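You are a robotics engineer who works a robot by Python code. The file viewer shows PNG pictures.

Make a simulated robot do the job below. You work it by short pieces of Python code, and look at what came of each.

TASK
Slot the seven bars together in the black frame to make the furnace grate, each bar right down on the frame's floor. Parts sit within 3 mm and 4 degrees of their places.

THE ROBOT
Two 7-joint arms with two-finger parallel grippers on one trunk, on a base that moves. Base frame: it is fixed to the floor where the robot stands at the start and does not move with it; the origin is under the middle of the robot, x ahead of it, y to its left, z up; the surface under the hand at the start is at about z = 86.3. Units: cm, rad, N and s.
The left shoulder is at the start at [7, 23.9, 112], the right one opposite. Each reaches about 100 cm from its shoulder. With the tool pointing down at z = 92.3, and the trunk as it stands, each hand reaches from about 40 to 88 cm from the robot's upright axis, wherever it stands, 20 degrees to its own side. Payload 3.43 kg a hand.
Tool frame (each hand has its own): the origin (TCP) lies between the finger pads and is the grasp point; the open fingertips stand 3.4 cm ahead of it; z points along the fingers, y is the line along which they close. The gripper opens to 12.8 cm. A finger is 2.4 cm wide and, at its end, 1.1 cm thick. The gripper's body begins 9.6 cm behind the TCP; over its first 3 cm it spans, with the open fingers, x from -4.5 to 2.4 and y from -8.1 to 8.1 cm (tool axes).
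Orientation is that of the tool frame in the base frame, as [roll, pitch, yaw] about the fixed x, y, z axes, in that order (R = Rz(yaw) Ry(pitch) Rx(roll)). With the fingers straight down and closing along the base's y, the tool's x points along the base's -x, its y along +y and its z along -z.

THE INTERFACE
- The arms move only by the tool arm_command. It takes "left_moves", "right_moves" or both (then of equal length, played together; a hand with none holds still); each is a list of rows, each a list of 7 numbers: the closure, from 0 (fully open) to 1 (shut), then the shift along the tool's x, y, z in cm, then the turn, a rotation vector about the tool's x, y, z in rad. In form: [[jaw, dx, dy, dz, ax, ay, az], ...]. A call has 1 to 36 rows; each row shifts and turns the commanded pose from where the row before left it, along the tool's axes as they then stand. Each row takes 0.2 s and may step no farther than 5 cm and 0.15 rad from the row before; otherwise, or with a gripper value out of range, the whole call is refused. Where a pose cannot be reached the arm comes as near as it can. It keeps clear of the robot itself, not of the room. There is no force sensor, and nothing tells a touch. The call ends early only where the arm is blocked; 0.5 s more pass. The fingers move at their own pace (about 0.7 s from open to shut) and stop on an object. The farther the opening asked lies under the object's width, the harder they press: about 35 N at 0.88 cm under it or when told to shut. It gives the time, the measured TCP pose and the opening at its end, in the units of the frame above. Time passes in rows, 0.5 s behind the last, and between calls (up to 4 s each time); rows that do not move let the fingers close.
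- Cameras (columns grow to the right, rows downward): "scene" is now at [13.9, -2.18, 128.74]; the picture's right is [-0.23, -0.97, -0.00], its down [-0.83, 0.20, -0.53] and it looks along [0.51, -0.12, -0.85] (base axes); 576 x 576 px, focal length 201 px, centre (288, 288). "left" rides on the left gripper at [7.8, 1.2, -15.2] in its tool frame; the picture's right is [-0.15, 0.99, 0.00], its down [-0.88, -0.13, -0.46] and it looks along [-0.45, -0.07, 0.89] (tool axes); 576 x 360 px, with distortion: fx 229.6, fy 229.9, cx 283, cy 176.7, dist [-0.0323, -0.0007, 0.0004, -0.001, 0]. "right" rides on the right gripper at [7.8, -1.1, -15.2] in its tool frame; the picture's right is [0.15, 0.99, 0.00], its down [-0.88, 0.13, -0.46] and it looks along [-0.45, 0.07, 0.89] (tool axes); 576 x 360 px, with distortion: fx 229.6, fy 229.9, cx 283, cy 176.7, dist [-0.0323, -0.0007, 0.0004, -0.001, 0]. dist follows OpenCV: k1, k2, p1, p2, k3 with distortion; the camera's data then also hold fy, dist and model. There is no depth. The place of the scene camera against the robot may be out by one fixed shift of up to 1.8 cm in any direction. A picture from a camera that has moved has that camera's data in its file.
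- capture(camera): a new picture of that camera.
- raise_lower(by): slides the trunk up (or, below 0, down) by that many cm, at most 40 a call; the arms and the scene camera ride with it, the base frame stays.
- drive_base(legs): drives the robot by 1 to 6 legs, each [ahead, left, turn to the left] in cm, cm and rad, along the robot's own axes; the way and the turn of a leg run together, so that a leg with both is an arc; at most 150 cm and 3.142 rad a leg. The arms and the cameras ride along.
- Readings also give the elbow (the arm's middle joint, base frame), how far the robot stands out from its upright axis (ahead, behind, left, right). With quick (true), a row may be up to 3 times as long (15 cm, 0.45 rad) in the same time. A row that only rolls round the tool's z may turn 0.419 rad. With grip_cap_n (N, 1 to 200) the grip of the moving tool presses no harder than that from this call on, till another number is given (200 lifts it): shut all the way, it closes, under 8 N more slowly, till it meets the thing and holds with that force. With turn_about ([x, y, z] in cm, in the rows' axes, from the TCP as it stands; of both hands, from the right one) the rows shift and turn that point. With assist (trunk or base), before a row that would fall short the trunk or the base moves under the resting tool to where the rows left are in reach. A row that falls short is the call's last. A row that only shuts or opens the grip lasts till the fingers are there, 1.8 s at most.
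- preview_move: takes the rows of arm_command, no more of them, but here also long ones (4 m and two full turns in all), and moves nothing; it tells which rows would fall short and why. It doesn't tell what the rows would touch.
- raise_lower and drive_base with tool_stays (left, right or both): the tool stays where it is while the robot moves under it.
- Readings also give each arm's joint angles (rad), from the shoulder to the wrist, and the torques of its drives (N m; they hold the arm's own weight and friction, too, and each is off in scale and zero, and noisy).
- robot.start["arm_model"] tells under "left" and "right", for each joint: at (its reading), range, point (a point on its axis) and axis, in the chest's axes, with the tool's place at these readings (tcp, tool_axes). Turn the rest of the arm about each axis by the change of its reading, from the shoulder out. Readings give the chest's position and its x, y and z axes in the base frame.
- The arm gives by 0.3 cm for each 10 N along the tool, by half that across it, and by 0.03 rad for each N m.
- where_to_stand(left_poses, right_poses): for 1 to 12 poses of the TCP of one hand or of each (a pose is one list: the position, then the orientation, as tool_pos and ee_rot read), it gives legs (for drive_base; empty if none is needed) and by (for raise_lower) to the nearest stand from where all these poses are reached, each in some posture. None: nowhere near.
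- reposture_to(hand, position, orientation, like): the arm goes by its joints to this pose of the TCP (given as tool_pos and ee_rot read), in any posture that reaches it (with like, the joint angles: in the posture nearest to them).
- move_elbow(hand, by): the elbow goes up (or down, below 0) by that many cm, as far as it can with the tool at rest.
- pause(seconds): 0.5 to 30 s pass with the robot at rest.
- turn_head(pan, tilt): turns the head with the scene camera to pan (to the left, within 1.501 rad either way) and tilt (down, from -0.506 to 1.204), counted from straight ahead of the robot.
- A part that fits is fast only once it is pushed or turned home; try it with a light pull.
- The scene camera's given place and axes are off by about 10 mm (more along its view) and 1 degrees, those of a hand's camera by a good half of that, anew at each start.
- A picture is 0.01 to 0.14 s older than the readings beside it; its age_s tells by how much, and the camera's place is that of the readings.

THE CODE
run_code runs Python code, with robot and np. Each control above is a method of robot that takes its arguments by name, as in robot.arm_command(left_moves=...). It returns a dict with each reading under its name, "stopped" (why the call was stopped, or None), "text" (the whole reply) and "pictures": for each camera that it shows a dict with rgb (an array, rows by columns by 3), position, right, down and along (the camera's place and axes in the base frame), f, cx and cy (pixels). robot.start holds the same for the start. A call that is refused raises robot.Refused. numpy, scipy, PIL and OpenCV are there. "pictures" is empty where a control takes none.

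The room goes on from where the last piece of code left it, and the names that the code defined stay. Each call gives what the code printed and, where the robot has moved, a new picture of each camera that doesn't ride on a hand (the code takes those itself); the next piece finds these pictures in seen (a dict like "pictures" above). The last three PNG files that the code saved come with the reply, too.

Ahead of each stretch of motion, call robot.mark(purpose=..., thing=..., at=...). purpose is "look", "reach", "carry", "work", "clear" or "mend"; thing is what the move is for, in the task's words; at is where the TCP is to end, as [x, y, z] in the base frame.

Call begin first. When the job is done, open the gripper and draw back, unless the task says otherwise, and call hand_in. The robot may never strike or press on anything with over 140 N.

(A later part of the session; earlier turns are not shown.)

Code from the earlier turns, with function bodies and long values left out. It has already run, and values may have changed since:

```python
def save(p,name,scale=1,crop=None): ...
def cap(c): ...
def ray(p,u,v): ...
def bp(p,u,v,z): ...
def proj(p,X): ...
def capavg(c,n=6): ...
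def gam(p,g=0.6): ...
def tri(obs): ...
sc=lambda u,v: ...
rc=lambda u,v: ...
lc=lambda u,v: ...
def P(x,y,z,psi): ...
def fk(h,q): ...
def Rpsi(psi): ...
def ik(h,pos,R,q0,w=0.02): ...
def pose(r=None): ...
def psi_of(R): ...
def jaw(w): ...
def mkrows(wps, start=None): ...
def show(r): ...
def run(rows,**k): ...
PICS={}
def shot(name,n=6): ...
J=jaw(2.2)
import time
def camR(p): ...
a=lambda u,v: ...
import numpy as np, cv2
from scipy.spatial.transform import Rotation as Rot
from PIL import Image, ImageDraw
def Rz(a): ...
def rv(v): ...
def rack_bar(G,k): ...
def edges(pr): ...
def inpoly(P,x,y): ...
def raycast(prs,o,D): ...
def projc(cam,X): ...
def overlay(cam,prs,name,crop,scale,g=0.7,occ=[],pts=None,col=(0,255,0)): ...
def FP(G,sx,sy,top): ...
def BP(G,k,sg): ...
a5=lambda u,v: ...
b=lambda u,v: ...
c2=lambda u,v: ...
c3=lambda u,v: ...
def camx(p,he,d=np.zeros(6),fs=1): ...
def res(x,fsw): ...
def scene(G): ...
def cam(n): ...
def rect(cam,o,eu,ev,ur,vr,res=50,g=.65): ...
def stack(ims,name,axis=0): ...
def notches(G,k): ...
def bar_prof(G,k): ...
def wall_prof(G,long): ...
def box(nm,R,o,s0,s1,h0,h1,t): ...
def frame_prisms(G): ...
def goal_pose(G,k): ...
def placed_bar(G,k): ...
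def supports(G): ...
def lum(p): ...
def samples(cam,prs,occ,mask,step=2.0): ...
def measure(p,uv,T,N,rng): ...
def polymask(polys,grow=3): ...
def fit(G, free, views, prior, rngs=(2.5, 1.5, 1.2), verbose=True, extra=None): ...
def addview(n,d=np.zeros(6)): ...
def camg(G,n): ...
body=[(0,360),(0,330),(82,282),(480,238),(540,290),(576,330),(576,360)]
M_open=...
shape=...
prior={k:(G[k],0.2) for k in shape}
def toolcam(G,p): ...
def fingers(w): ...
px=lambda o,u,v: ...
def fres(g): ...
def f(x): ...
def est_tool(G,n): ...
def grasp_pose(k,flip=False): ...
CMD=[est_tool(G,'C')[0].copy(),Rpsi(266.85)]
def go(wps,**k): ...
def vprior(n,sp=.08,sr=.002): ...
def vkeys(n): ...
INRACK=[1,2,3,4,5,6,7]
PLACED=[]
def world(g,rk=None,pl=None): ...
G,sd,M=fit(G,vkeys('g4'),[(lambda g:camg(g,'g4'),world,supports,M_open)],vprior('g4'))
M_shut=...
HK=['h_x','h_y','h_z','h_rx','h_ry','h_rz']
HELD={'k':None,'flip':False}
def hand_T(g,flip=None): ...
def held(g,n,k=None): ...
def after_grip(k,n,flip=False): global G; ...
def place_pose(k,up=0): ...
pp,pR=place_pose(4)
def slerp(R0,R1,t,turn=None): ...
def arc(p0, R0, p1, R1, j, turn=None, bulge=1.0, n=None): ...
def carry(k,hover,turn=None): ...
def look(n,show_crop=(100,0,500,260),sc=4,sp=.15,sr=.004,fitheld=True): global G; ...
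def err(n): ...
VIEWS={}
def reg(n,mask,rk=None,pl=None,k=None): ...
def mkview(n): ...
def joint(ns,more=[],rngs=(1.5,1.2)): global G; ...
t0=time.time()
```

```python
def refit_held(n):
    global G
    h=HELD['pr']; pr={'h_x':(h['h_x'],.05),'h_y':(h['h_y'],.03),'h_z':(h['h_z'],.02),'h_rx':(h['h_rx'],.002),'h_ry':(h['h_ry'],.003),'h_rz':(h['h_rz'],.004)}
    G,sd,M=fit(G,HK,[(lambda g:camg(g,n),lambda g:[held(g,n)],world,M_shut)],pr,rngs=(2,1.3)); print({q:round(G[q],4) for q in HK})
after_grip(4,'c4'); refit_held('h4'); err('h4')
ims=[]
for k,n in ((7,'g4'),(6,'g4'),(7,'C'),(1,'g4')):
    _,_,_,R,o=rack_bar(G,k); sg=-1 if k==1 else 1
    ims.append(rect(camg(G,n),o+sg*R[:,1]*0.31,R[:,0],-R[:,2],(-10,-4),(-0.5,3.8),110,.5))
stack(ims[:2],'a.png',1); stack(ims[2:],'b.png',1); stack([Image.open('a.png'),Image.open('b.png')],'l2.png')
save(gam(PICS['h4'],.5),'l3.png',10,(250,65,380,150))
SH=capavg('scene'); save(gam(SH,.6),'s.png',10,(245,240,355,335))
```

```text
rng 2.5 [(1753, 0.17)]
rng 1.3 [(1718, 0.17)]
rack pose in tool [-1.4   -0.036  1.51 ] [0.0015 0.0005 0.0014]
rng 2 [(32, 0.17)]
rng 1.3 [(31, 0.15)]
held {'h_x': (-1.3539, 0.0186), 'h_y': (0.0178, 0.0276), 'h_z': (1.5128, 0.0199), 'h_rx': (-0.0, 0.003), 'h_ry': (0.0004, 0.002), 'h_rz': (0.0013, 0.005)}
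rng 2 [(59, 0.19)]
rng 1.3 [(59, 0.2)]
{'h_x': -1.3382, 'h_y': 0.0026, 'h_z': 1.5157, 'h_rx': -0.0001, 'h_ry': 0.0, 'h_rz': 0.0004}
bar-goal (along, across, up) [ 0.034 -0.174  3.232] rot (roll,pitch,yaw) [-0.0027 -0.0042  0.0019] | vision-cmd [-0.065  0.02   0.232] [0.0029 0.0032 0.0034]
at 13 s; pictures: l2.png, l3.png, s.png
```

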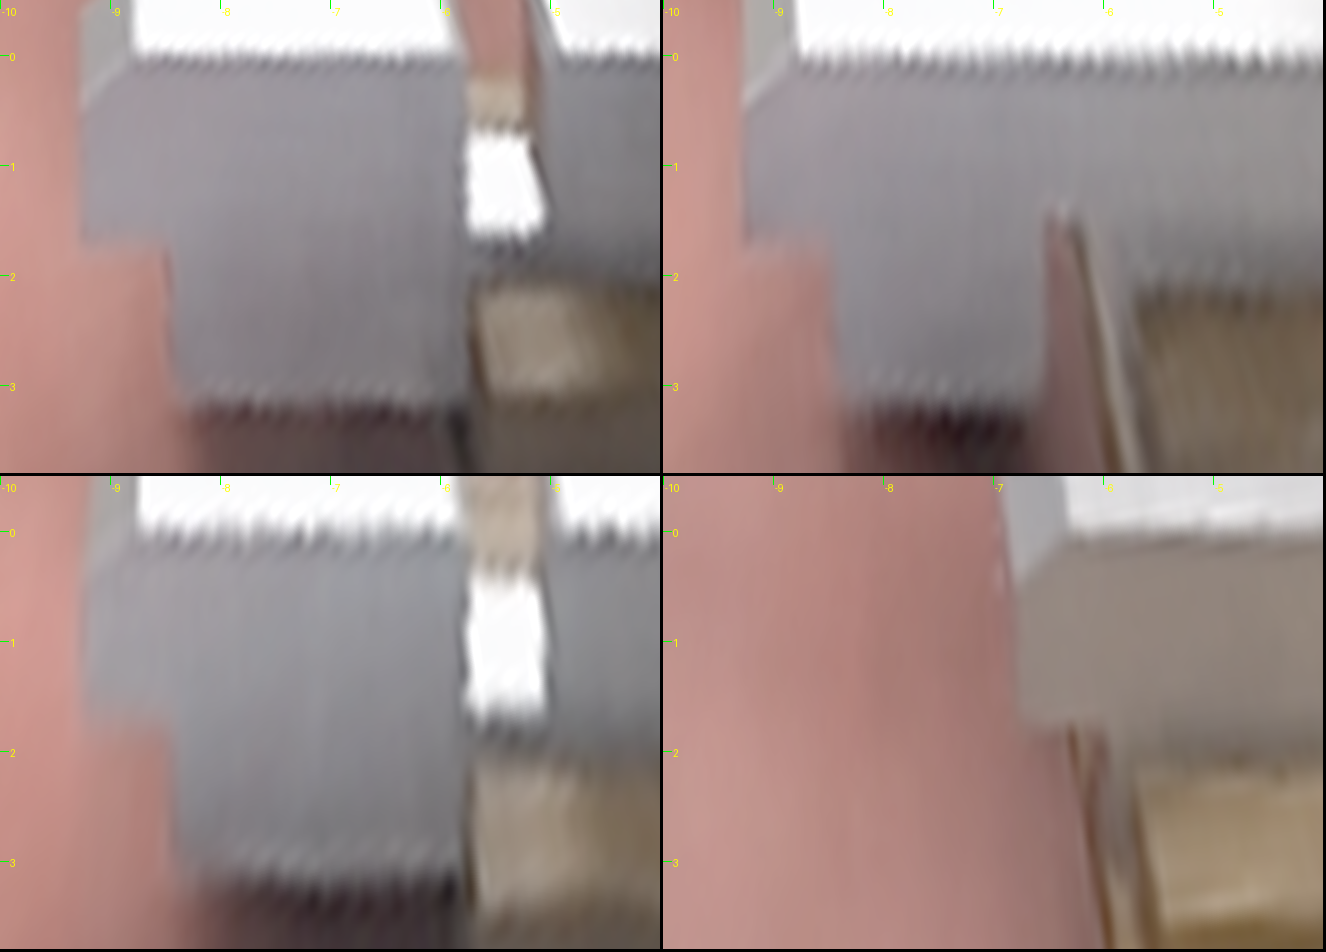

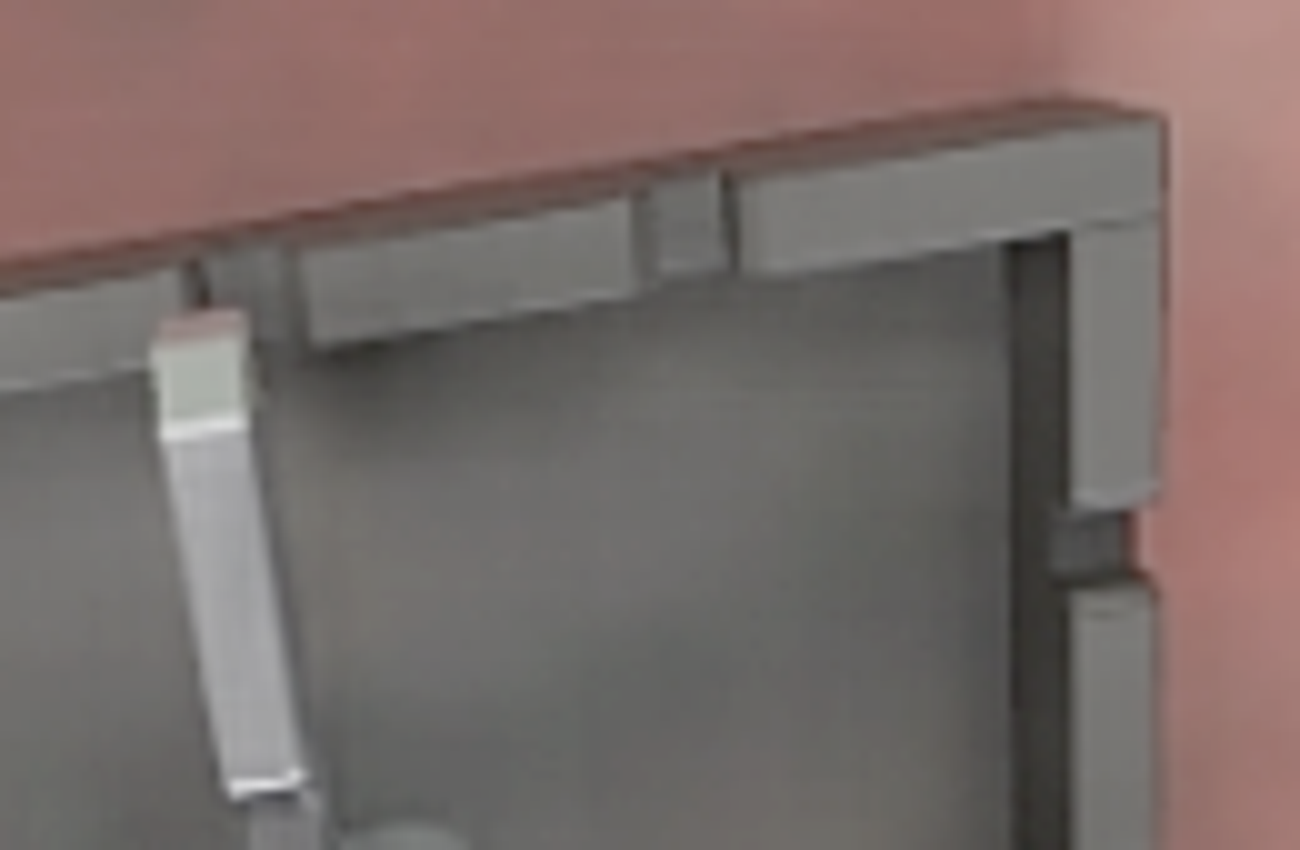

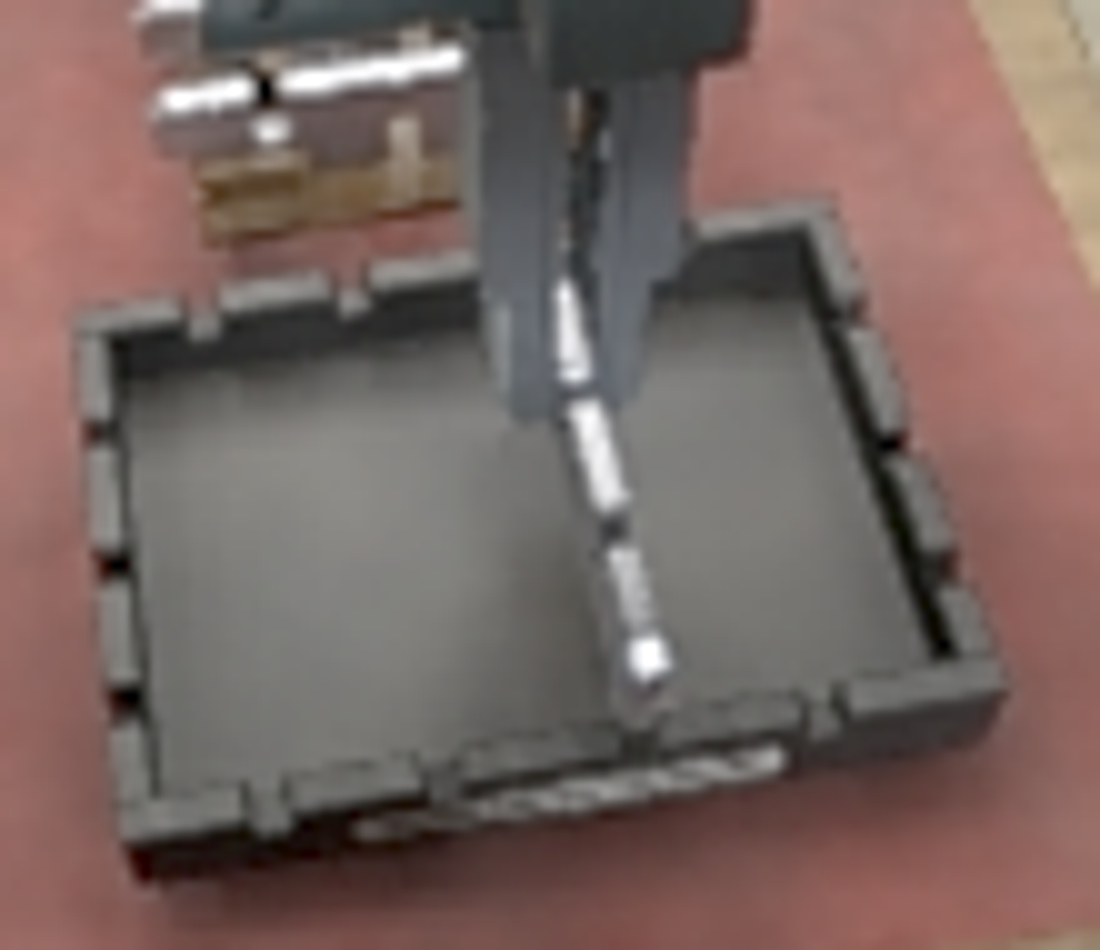

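```python
def corrected(n,up,rot=True):
    # commanded pose that brings the held bar to its goal (plus up), from the pose measured in picture n
    pt,Rt=est_tool(G,n); pp,pR=place_pose(HELD['k'],up)
    dR=pR@Rt.T if rot else np.eye(3)
    return CMD[0]+(pp-pt), dR@CMD[1]
p1,R1=corrected('h4',1.75)
robot.mark(purpose='carry',thing='bar 4',at=p1.round(1).tolist())
go([(p1+[0,0,.6],R1,1,1),(p1,R1,1,1)])
look('m4',(170,40,420,240),6)
```

```text
t 13.8 pos [ 22.06 -10.86  93.17] psi -3.09 toolz [ 0.0016 -0.0067 -1.    ] open 0.58 q [ 2.22 -0.1  -2.03  2.01 -1.08  0.89  1.72] stopped None
2 rows; read-cmd [ 0.01 -0.05  0.21] [-0.0039  0.0015  0.0058] torq [12.55, 9.13, 3.92, -3.53, 0.26, 0.06, 0.06]
rng 4 [(862, 0.22)]
rng 2.5 [(859, 0.2)]
rng 1.5 [(848, 0.19)]
rng 1.2 [(841, 0.19)]
cam d [-0.1441, -0.1173, -0.0684, -0.0013, -0.0008, -0.0003] sd [0.0316, 0.0267, 0.0079, 0.0012, 0.0013, 0.0007]
rng 2 [(60, 0.23)]
rng 1.3 [(58, 0.21)]
held {'h_x': -1.3281, 'h_y': 0.0026, 'h_z': 1.5155, 'h_rx': -0.0001, 'h_ry': -0.0001, 'h_rz': 0.0004}
bar-goal (along, across, up) [-0.068  0.048  1.762] rot (roll,pitch,yaw) [ 0.0051 -0.0003  0.0016] | vision-cmd [-0.009 -0.022  0.243] [-0.0021  0.0036  0.0051]
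at 14 s; pictures: scene, l.png
```

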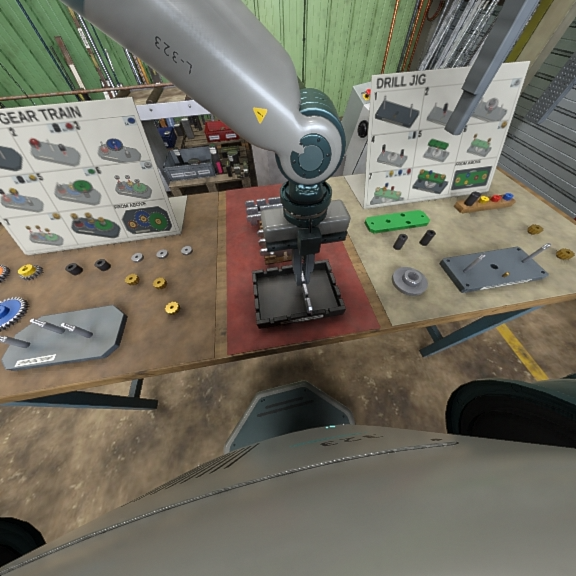

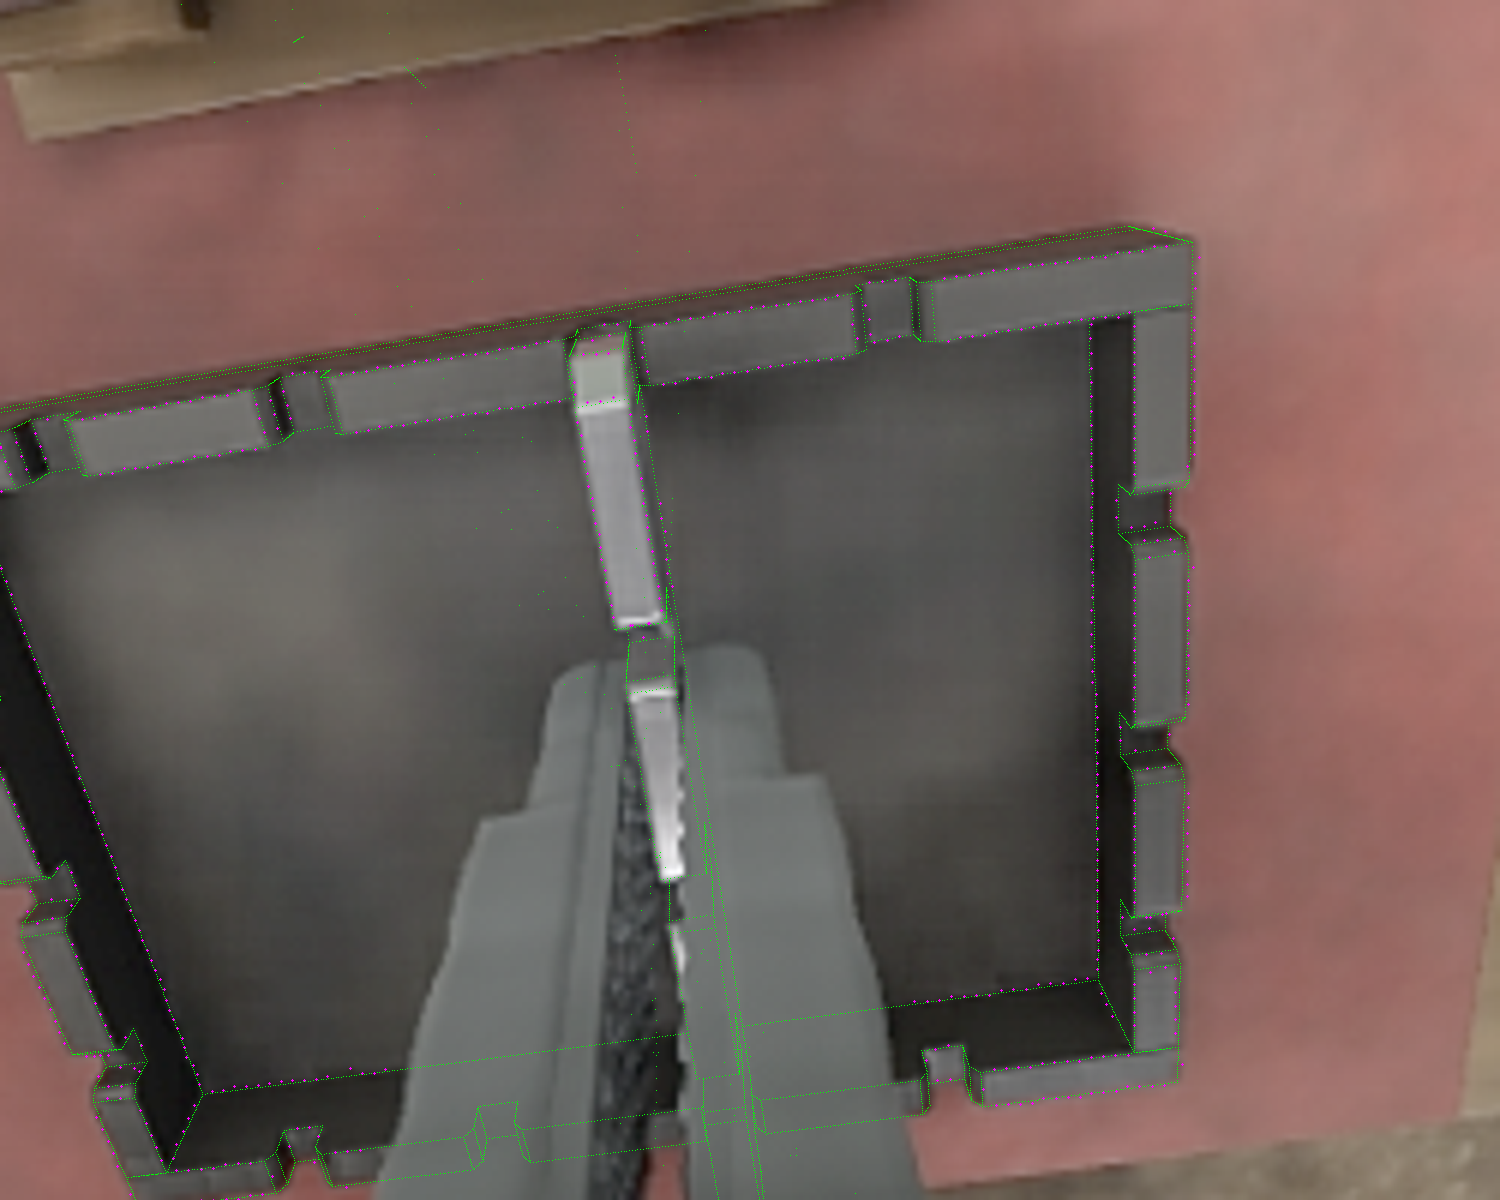

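```python
def seat(n,press=0.3,gain=0.8):
    p1,R1=corrected(n,0,rot=False); p1[:2]=CMD[0][:2]+gain*(p1[:2]-CMD[0][:2]); h=CMD[0][2]-p1[2]
    robot.mark(purpose='work',thing='bar %d'%HELD['k'],at=p1.round(1).tolist())
    return go([(p1+[0,0,min(1.5,h-.3)],R1,1,.8),(p1+[0,0,-press],R1,1,.5)])
seat('m4')
look('s4',(170,40,420,240),6)
SH=capavg('scene'); save(gam(SH,.6),'s.png',10,(245,240,355,335))
```

```text
t 15.1 pos [ 21.94 -10.8   91.43] psi -3.09 toolz [ 0.0016 -0.0067 -1.    ] open 0.58 q [ 2.2  -0.12 -2.06  2.02 -1.11  0.86  1.74] stopped None
5 rows; read-cmd [-0.06 -0.02  0.54] [-0.0039  0.0015  0.0058] torq [10.23, 5.34, 2.57, -2.29, 0.69, -0.11, 0.11]
rng 4 [(919, 0.22)]
rng 2.5 [(898, 0.2)]
rng 1.5 [(890, 0.21)]
rng 1.2 [(892, 0.19)]
cam d [-0.1626, 0.0167, -0.1617, -0.0014, 0.0012, -0.001] sd [0.0256, 0.0211, 0.0068, 0.0011, 0.0011, 0.0006]
rng 2 [(58, 0.18)]
rng 1.3 [(51, 0.16)]
held {'h_x': -1.3257, 'h_y': 0.0038, 'h_z': 1.5152, 'h_rx': -0.0001, 'h_ry': -0.0001, 'h_rz': 0.0003}
bar-goal (along, across, up) [-0.015 -0.013  0.048] rot (roll,pitch,yaw) [0.0061 0.0003 0.0019] | vision-cmd [-0.009  0.012  0.591] [-0.0032  0.0031  0.0053]
at 15 s; pictures: scene, l.png, s.png
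```

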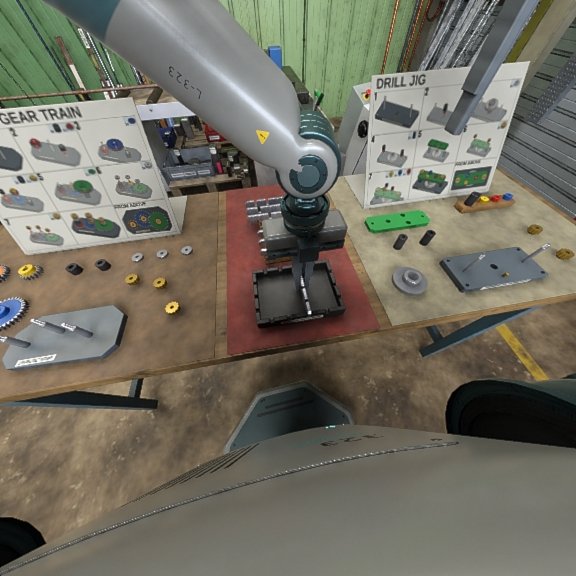

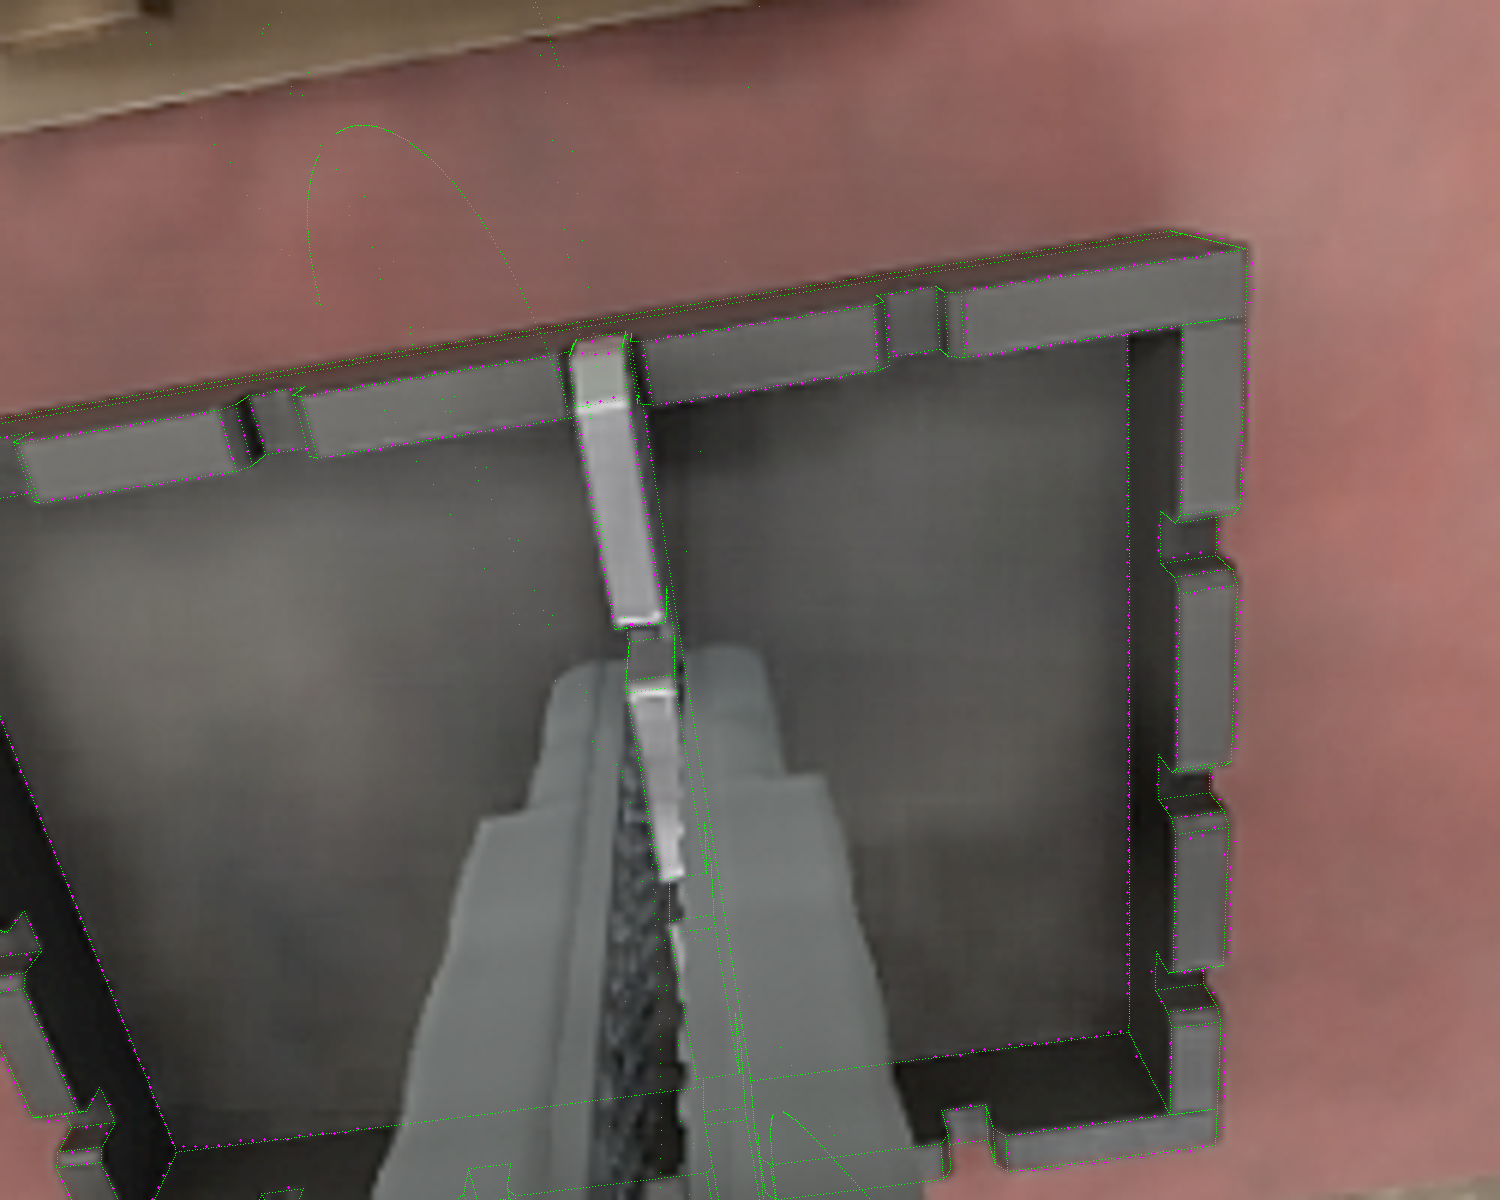

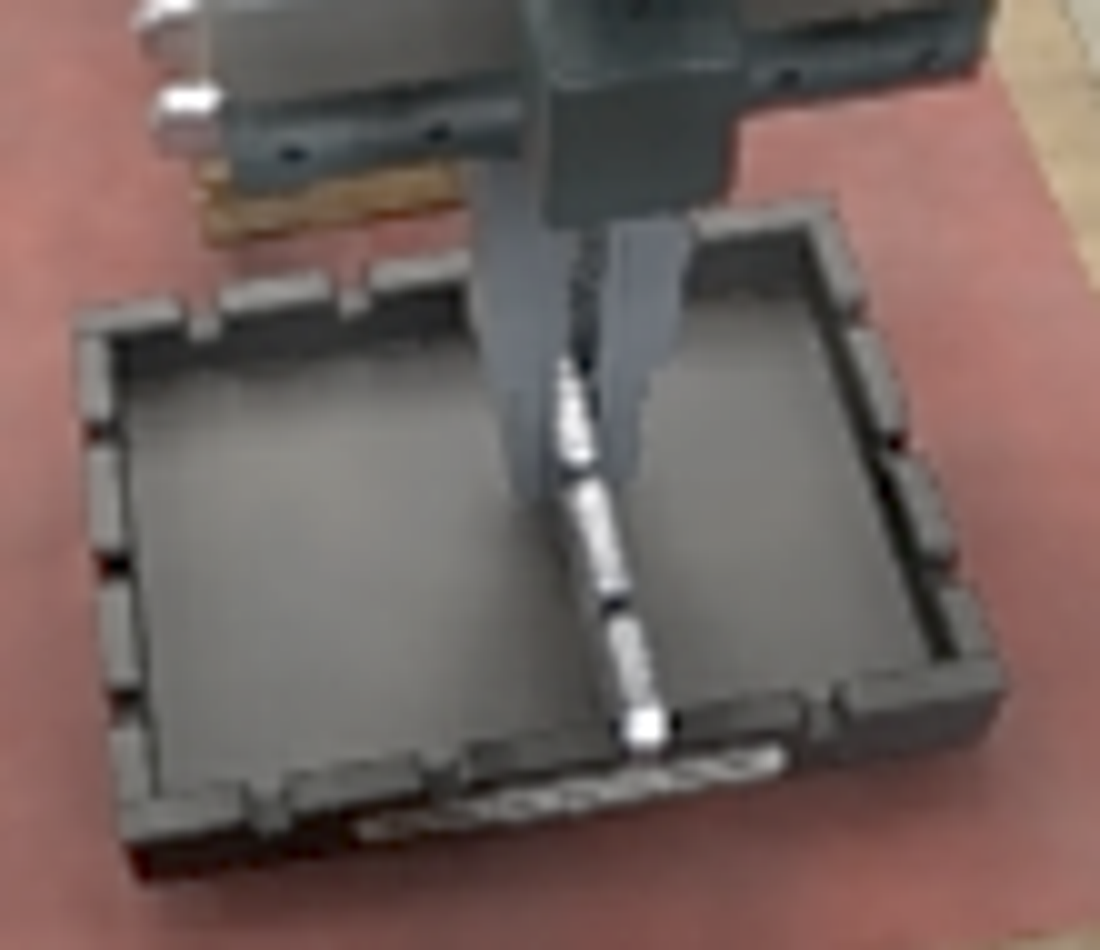

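```python
pc,Rc=CMD[0].copy(),CMD[1].copy()
robot.mark(purpose='work',thing='bar 4',at=(pc+[0,0,.5]).round(1).tolist())
go([(pc+[0,0,-.45],Rc,1,.5),(pc+[0,0,-.46],Rc,1,.5),(pc+[0,0,.3],Rc,1,.8),(pc+[0,0,.8],Rc,1,.5)])
look('p4',(170,40,420,240),6)
```

```text
t 16.8 pos [ 21.96 -10.86  91.86] psi -3.21 toolz [-1.0e-04 -1.6e-03 -1.0e+00] open 0.58 q [ 2.21 -0.12 -2.05  2.01 -1.1   0.87  1.74] stopped None
4 rows; read-cmd [-0.04 -0.08  0.17] [0.0012 0.0032 0.0038] torq [12.18, 9.96, 4.51, -4.35, 0.2, -0.15, 0.01]
rng 4 [(892, 0.24)]
rng 2.5 [(906, 0.21)]
rng 1.5 [(894, 0.2)]
rng 1.2 [(893, 0.21)]
cam d [-0.0803, -0.1198, -0.0574, -0.0001, -0.0007, -0.0019] sd [0.0273, 0.0223, 0.0074, 0.0011, 0.0012, 0.0007]
rng 2 [(59, 0.2)]
rng 1.3 [(54, 0.16)]
held {'h_x': -1.3215, 'h_y': 0.0024, 'h_z': 1.5155, 'h_rx': -0.0001, 'h_ry': 0.0, 'h_rz': 0.0004}
bar-goal (along, across, up) [-0.024  0.048  0.413] rot (roll,pitch,yaw) [ 0.0016 -0.      0.0018] | vision-cmd [-0.007 -0.058  0.156] [0.0013 0.0033 0.0053]
at 17 s; pictures: scene, l.png
```

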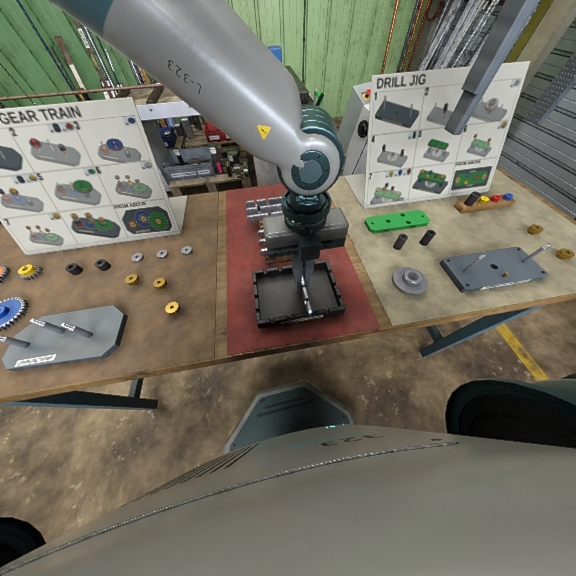

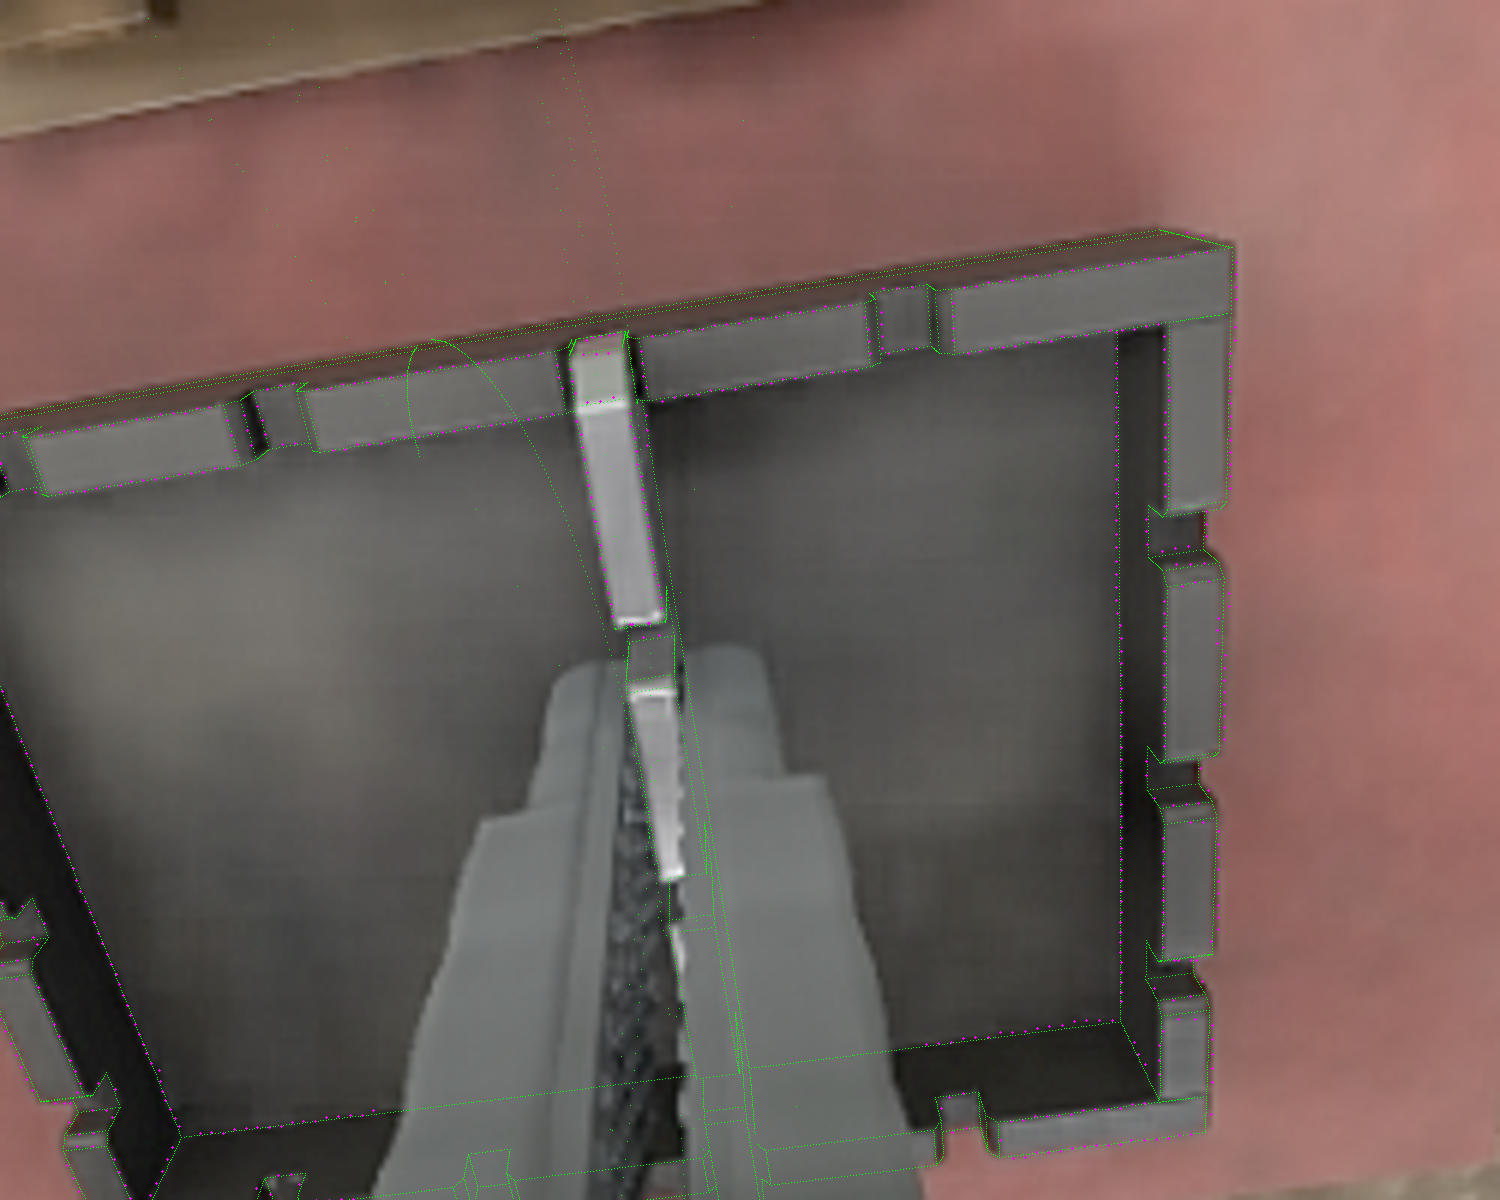

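```python
BIAS=np.array([-0.03,0.02,0.18]); RB=rv([0.0005,0.003,0.004])
def unb(p,R): return p-BIAS, RB.T@R
def release_and_fetch(k,flip=False,turn=None):
    p0,R0=CMD[0].copy(),CMD[1].copy(); kk=HELD['k']
    robot.mark(purpose='clear',thing='bar %d'%kk,at=(p0+[0,0,.25]).round(1).tolist())
    run(mkrows([(p0+[0,0,.2],R0,1,1),(p0+[0,0,.2],R0,J,1),(p0+[0,0,.2],R0,J,1)],start=(p0,R0))); CMD[0]=p0+[0,0,.2]
    PLACED.append(kk); HELD['k']=None
    gp,gR=unb(*grasp_pose(k,flip))
    robot.mark(purpose='reach',thing='bar %d'%k,at=gp.round(1).tolist())
    w=[(p0+[0,0,1.6],R0,J,2),(p0+[0,0,4],R0,J,2.5)]+arc(p0+[0,0,4],R0,gp+[0,0,3.8],gR,J,turn,bulge=1.5)+[(gp+[0,0,2.2],gR,J,2),(gp+[0,0,.6],gR,J,2),(gp,gR,J,1)]
    go(w); return check_grasp(k,'g%d'%k,flip)
def check_grasp(k,n,flip=False):
    global G
    shot(n); addview(n)
    G,sd,M=fit(G,vkeys(n),[(lambda g:camg(g,n),world,supports,M_open)],vprior(n,.15,.004),rngs=(4,2.5,1.3)); reg(n,M_open)
    pt,Rt=est_tool(G,n); gp,gR=grasp_pose(k,flip); print('tool - grasp pose',(pt-gp).round(3),Rot.from_matrix(Rt@gR.T).as_rotvec().round(4))
    overlay(camg(G,n),world(G),'l.png',(90,0,576,260),3.3,occ=supports(G))
    return pt-gp
robot.mark(purpose='work',thing='bar 4',at=(pc+[0,0,.5]).round(1).tolist())
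go([(pc+[0,0.03,0],Rc,1,.5)])
release_and_fetch(7)
```

```text
t 17.6 pos [ 22.03 -10.81  91.44] psi -3.21 toolz [-2.0e-04 -3.6e-03 -1.0e+00] open 0.58 q [ 2.2  -0.12 -2.06  2.01 -1.11  0.86  1.74] stopped None
2 rows; read-cmd [ 0.03 -0.06  0.55] [-0.0008  0.0034  0.0038] torq [10.27, 7.05, 1.47, -2.41, 0.31, 0.02, 0.07]
t 18.4 pos [ 22.04 -10.72  91.34] psi -3.21 toolz [-2.0e-04 -3.6e-03 -1.0e+00] open 2.17 q [ 2.2  -0.12 -2.06  2.01 -1.11  0.86  1.74] stopped None
t 22.5 pos [ 53.3  -10.47  91.38] psi -93.39 toolz [ 0.0034 -0.0032 -1.    ] open 2.17 q [ 1.75 -0.11 -1.86  0.92 -1.24  1.43 -0.65] stopped None
18 rows; read-cmd [0.12 0.01 0.18] [-0.0027 -0.0004  0.0005] torq [18.64, 1.68, 4.1, -2.79, 0.26, -0.01, 0.0]
rng 4 [(1454, 0.25)]
rng 2.5 [(1426, 0.21)]
rng 1.3 [(1408, 0.21)]
tool - grasp pose [ 0.041 -0.003 -0.016] [-0.0042 -0.0044 -0.0032]
at 23 s; pictures: scene, l.png
```

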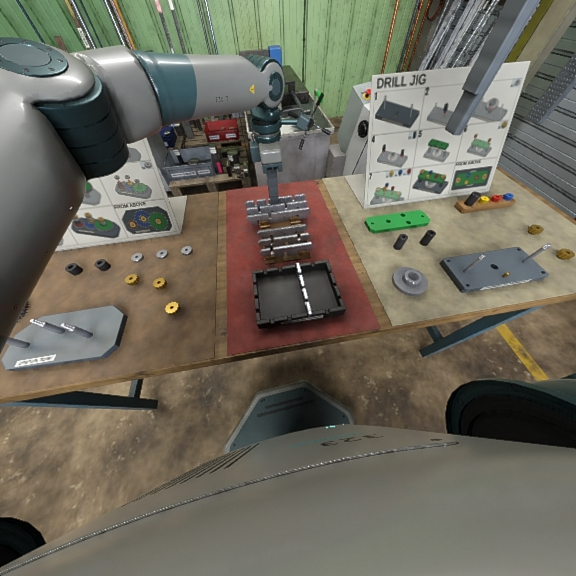

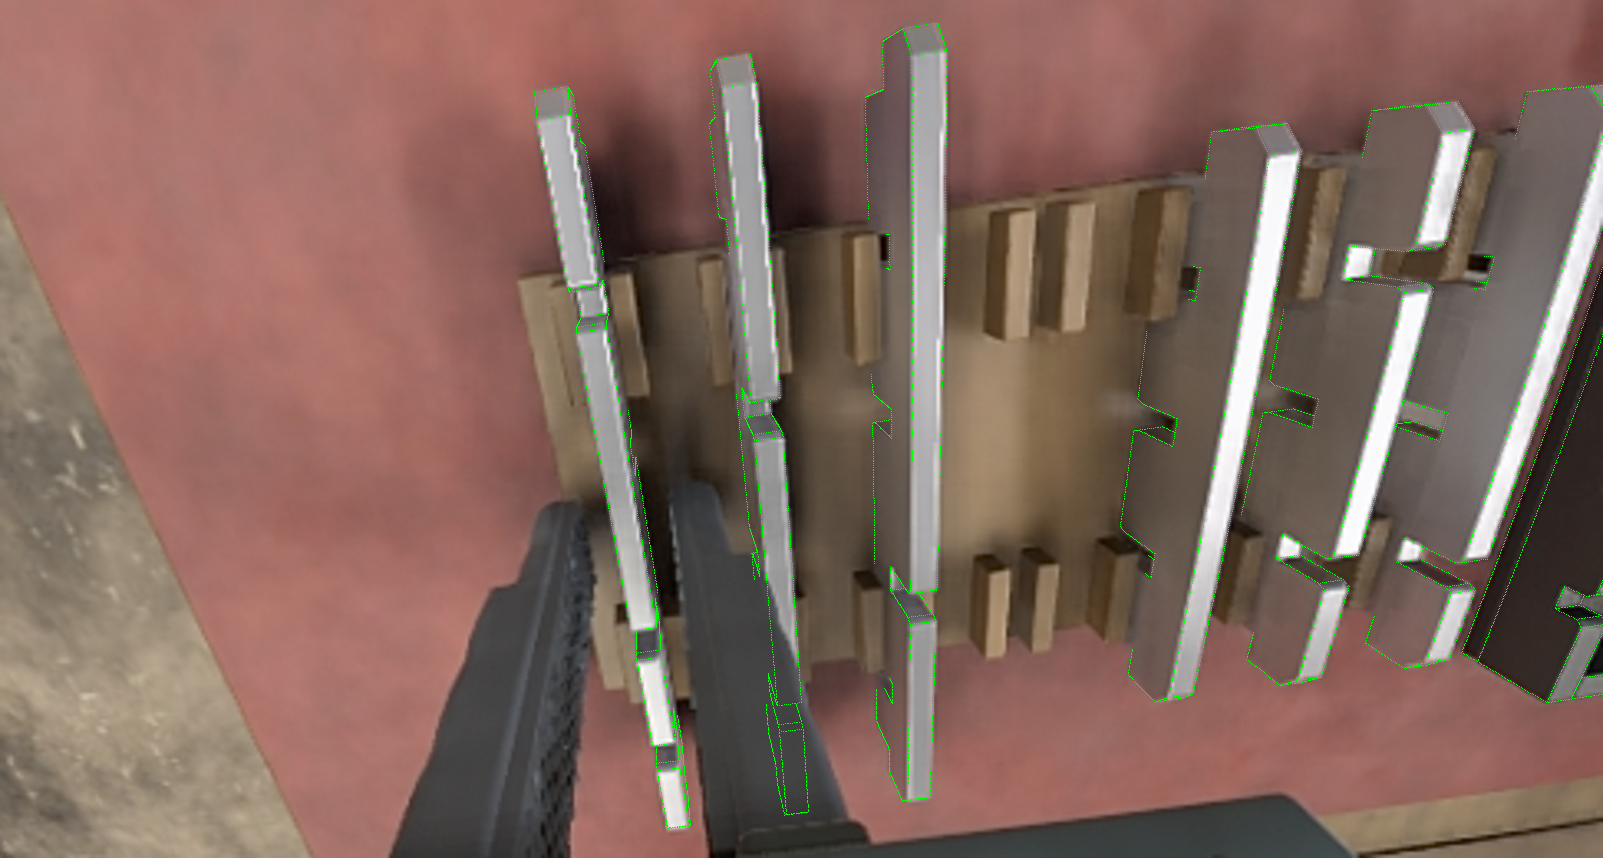

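```python
def carry(k,hover=3.7,turn=None):
    p0,R0=CMD[0].copy(),CMD[1].copy(); pp,pR=unb(*place_pose(k))
    robot.mark(purpose='carry',thing='bar %d'%k,at=(pp+[0,0,hover]).round(1).tolist())
    w=[(p0+[0,0,.8],R0,1,1),(p0+[0,0,2.6],R0,1,2),(p0+[0,0,4.8],R0,1,2.5)]+arc(p0+[0,0,4.8],R0,pp+[0,0,hover+1.5],pR,1,turn)+[(pp+[0,0,hover+.5],pR,1,1.2),(pp+[0,0,hover],pR,1,1)]
    return go(w)
def grip(k,flip=False):
    robot.mark(purpose='reach',thing='bar %d'%k,at=CMD[0].round(1).tolist())
    r=run([[1,0,0,0,0,0,0]]); assert 0.45<r['left_opening']<0.75
    n='c%d'%k; shot(n); addview(n); after_grip(k,n,flip); Image.open('l.png').save('l0.png')
grip(7); carry(7); look('h7',(120,0,460,260),4.6)
```

```text
t 23.5 pos [ 53.27 -10.47  91.35] psi -93.39 toolz [ 0.0034 -0.0032 -1.    ] open 0.58 q [ 1.75 -0.11 -1.86  0.92 -1.24  1.43 -0.65] stopped None
rng 2.5 [(1269, 0.19)]
rng 1.3 [(1252, 0.19)]
rack pose in tool [0.511 0.02  1.356] [-0.0046 -0.0043 -0.0025]
rng 2 [(116, 0.16)]
rng 1.3 [(103, 0.14)]
held {'h_x': (0.4893, 0.0142), 'h_y': (0.0171, 0.0143), 'h_z': (1.3541, 0.0197), 'h_rx': (0.0015, 0.0025), 'h_ry': (-0.0042, 0.002), 'h_rz': (-0.0006, 0.0022)}
t 27.5 pos [20.46 -8.62 94.97] psi -93.39 toolz [ 0.0014 -0.0031 -1.    ] open 0.58 q [ 2.05  0.03 -1.81  2.09 -1.24  1.16  0.31] stopped None
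17 rows; read-cmd [0.05 0.01 0.18] [ 0.0015 -0.0001  0.0021] torq [12.89, 6.17, 5.94, -2.93, 0.26, 0.0, 0.09]
rng 4 [(1537, 0.18)]
rng 2.5 [(1578, 0.18)]
rng 1.5 [(1554, 0.17)]
rng 1.2 [(1540, 0.16)]
cam d [0.1308, 0.0726, -0.0439, 0.0008, -0.0, -0.0006] sd [0.0123, 0.0199, 0.0102, 0.0009, 0.0005, 0.0004]
rng 2 [(137, 0.17)]
rng 1.3 [(124, 0.14)]
held {'h_x': 0.4922, 'h_y': 0.0148, 'h_z': 1.3515, 'h_rx': 0.0021, 'h_ry': -0.0039, 'h_rz': 0.0}
bar-goal (along, across, up) [-0.018  0.051  3.785] rot (roll,pitch,yaw) [-0.0047 -0.0007 -0.0032] | vision-cmd [-0.088  0.007  0.263] [ 0.0013 -0.0012  0.0013]
at 28 s; pictures: scene, l0.png, l.png
```

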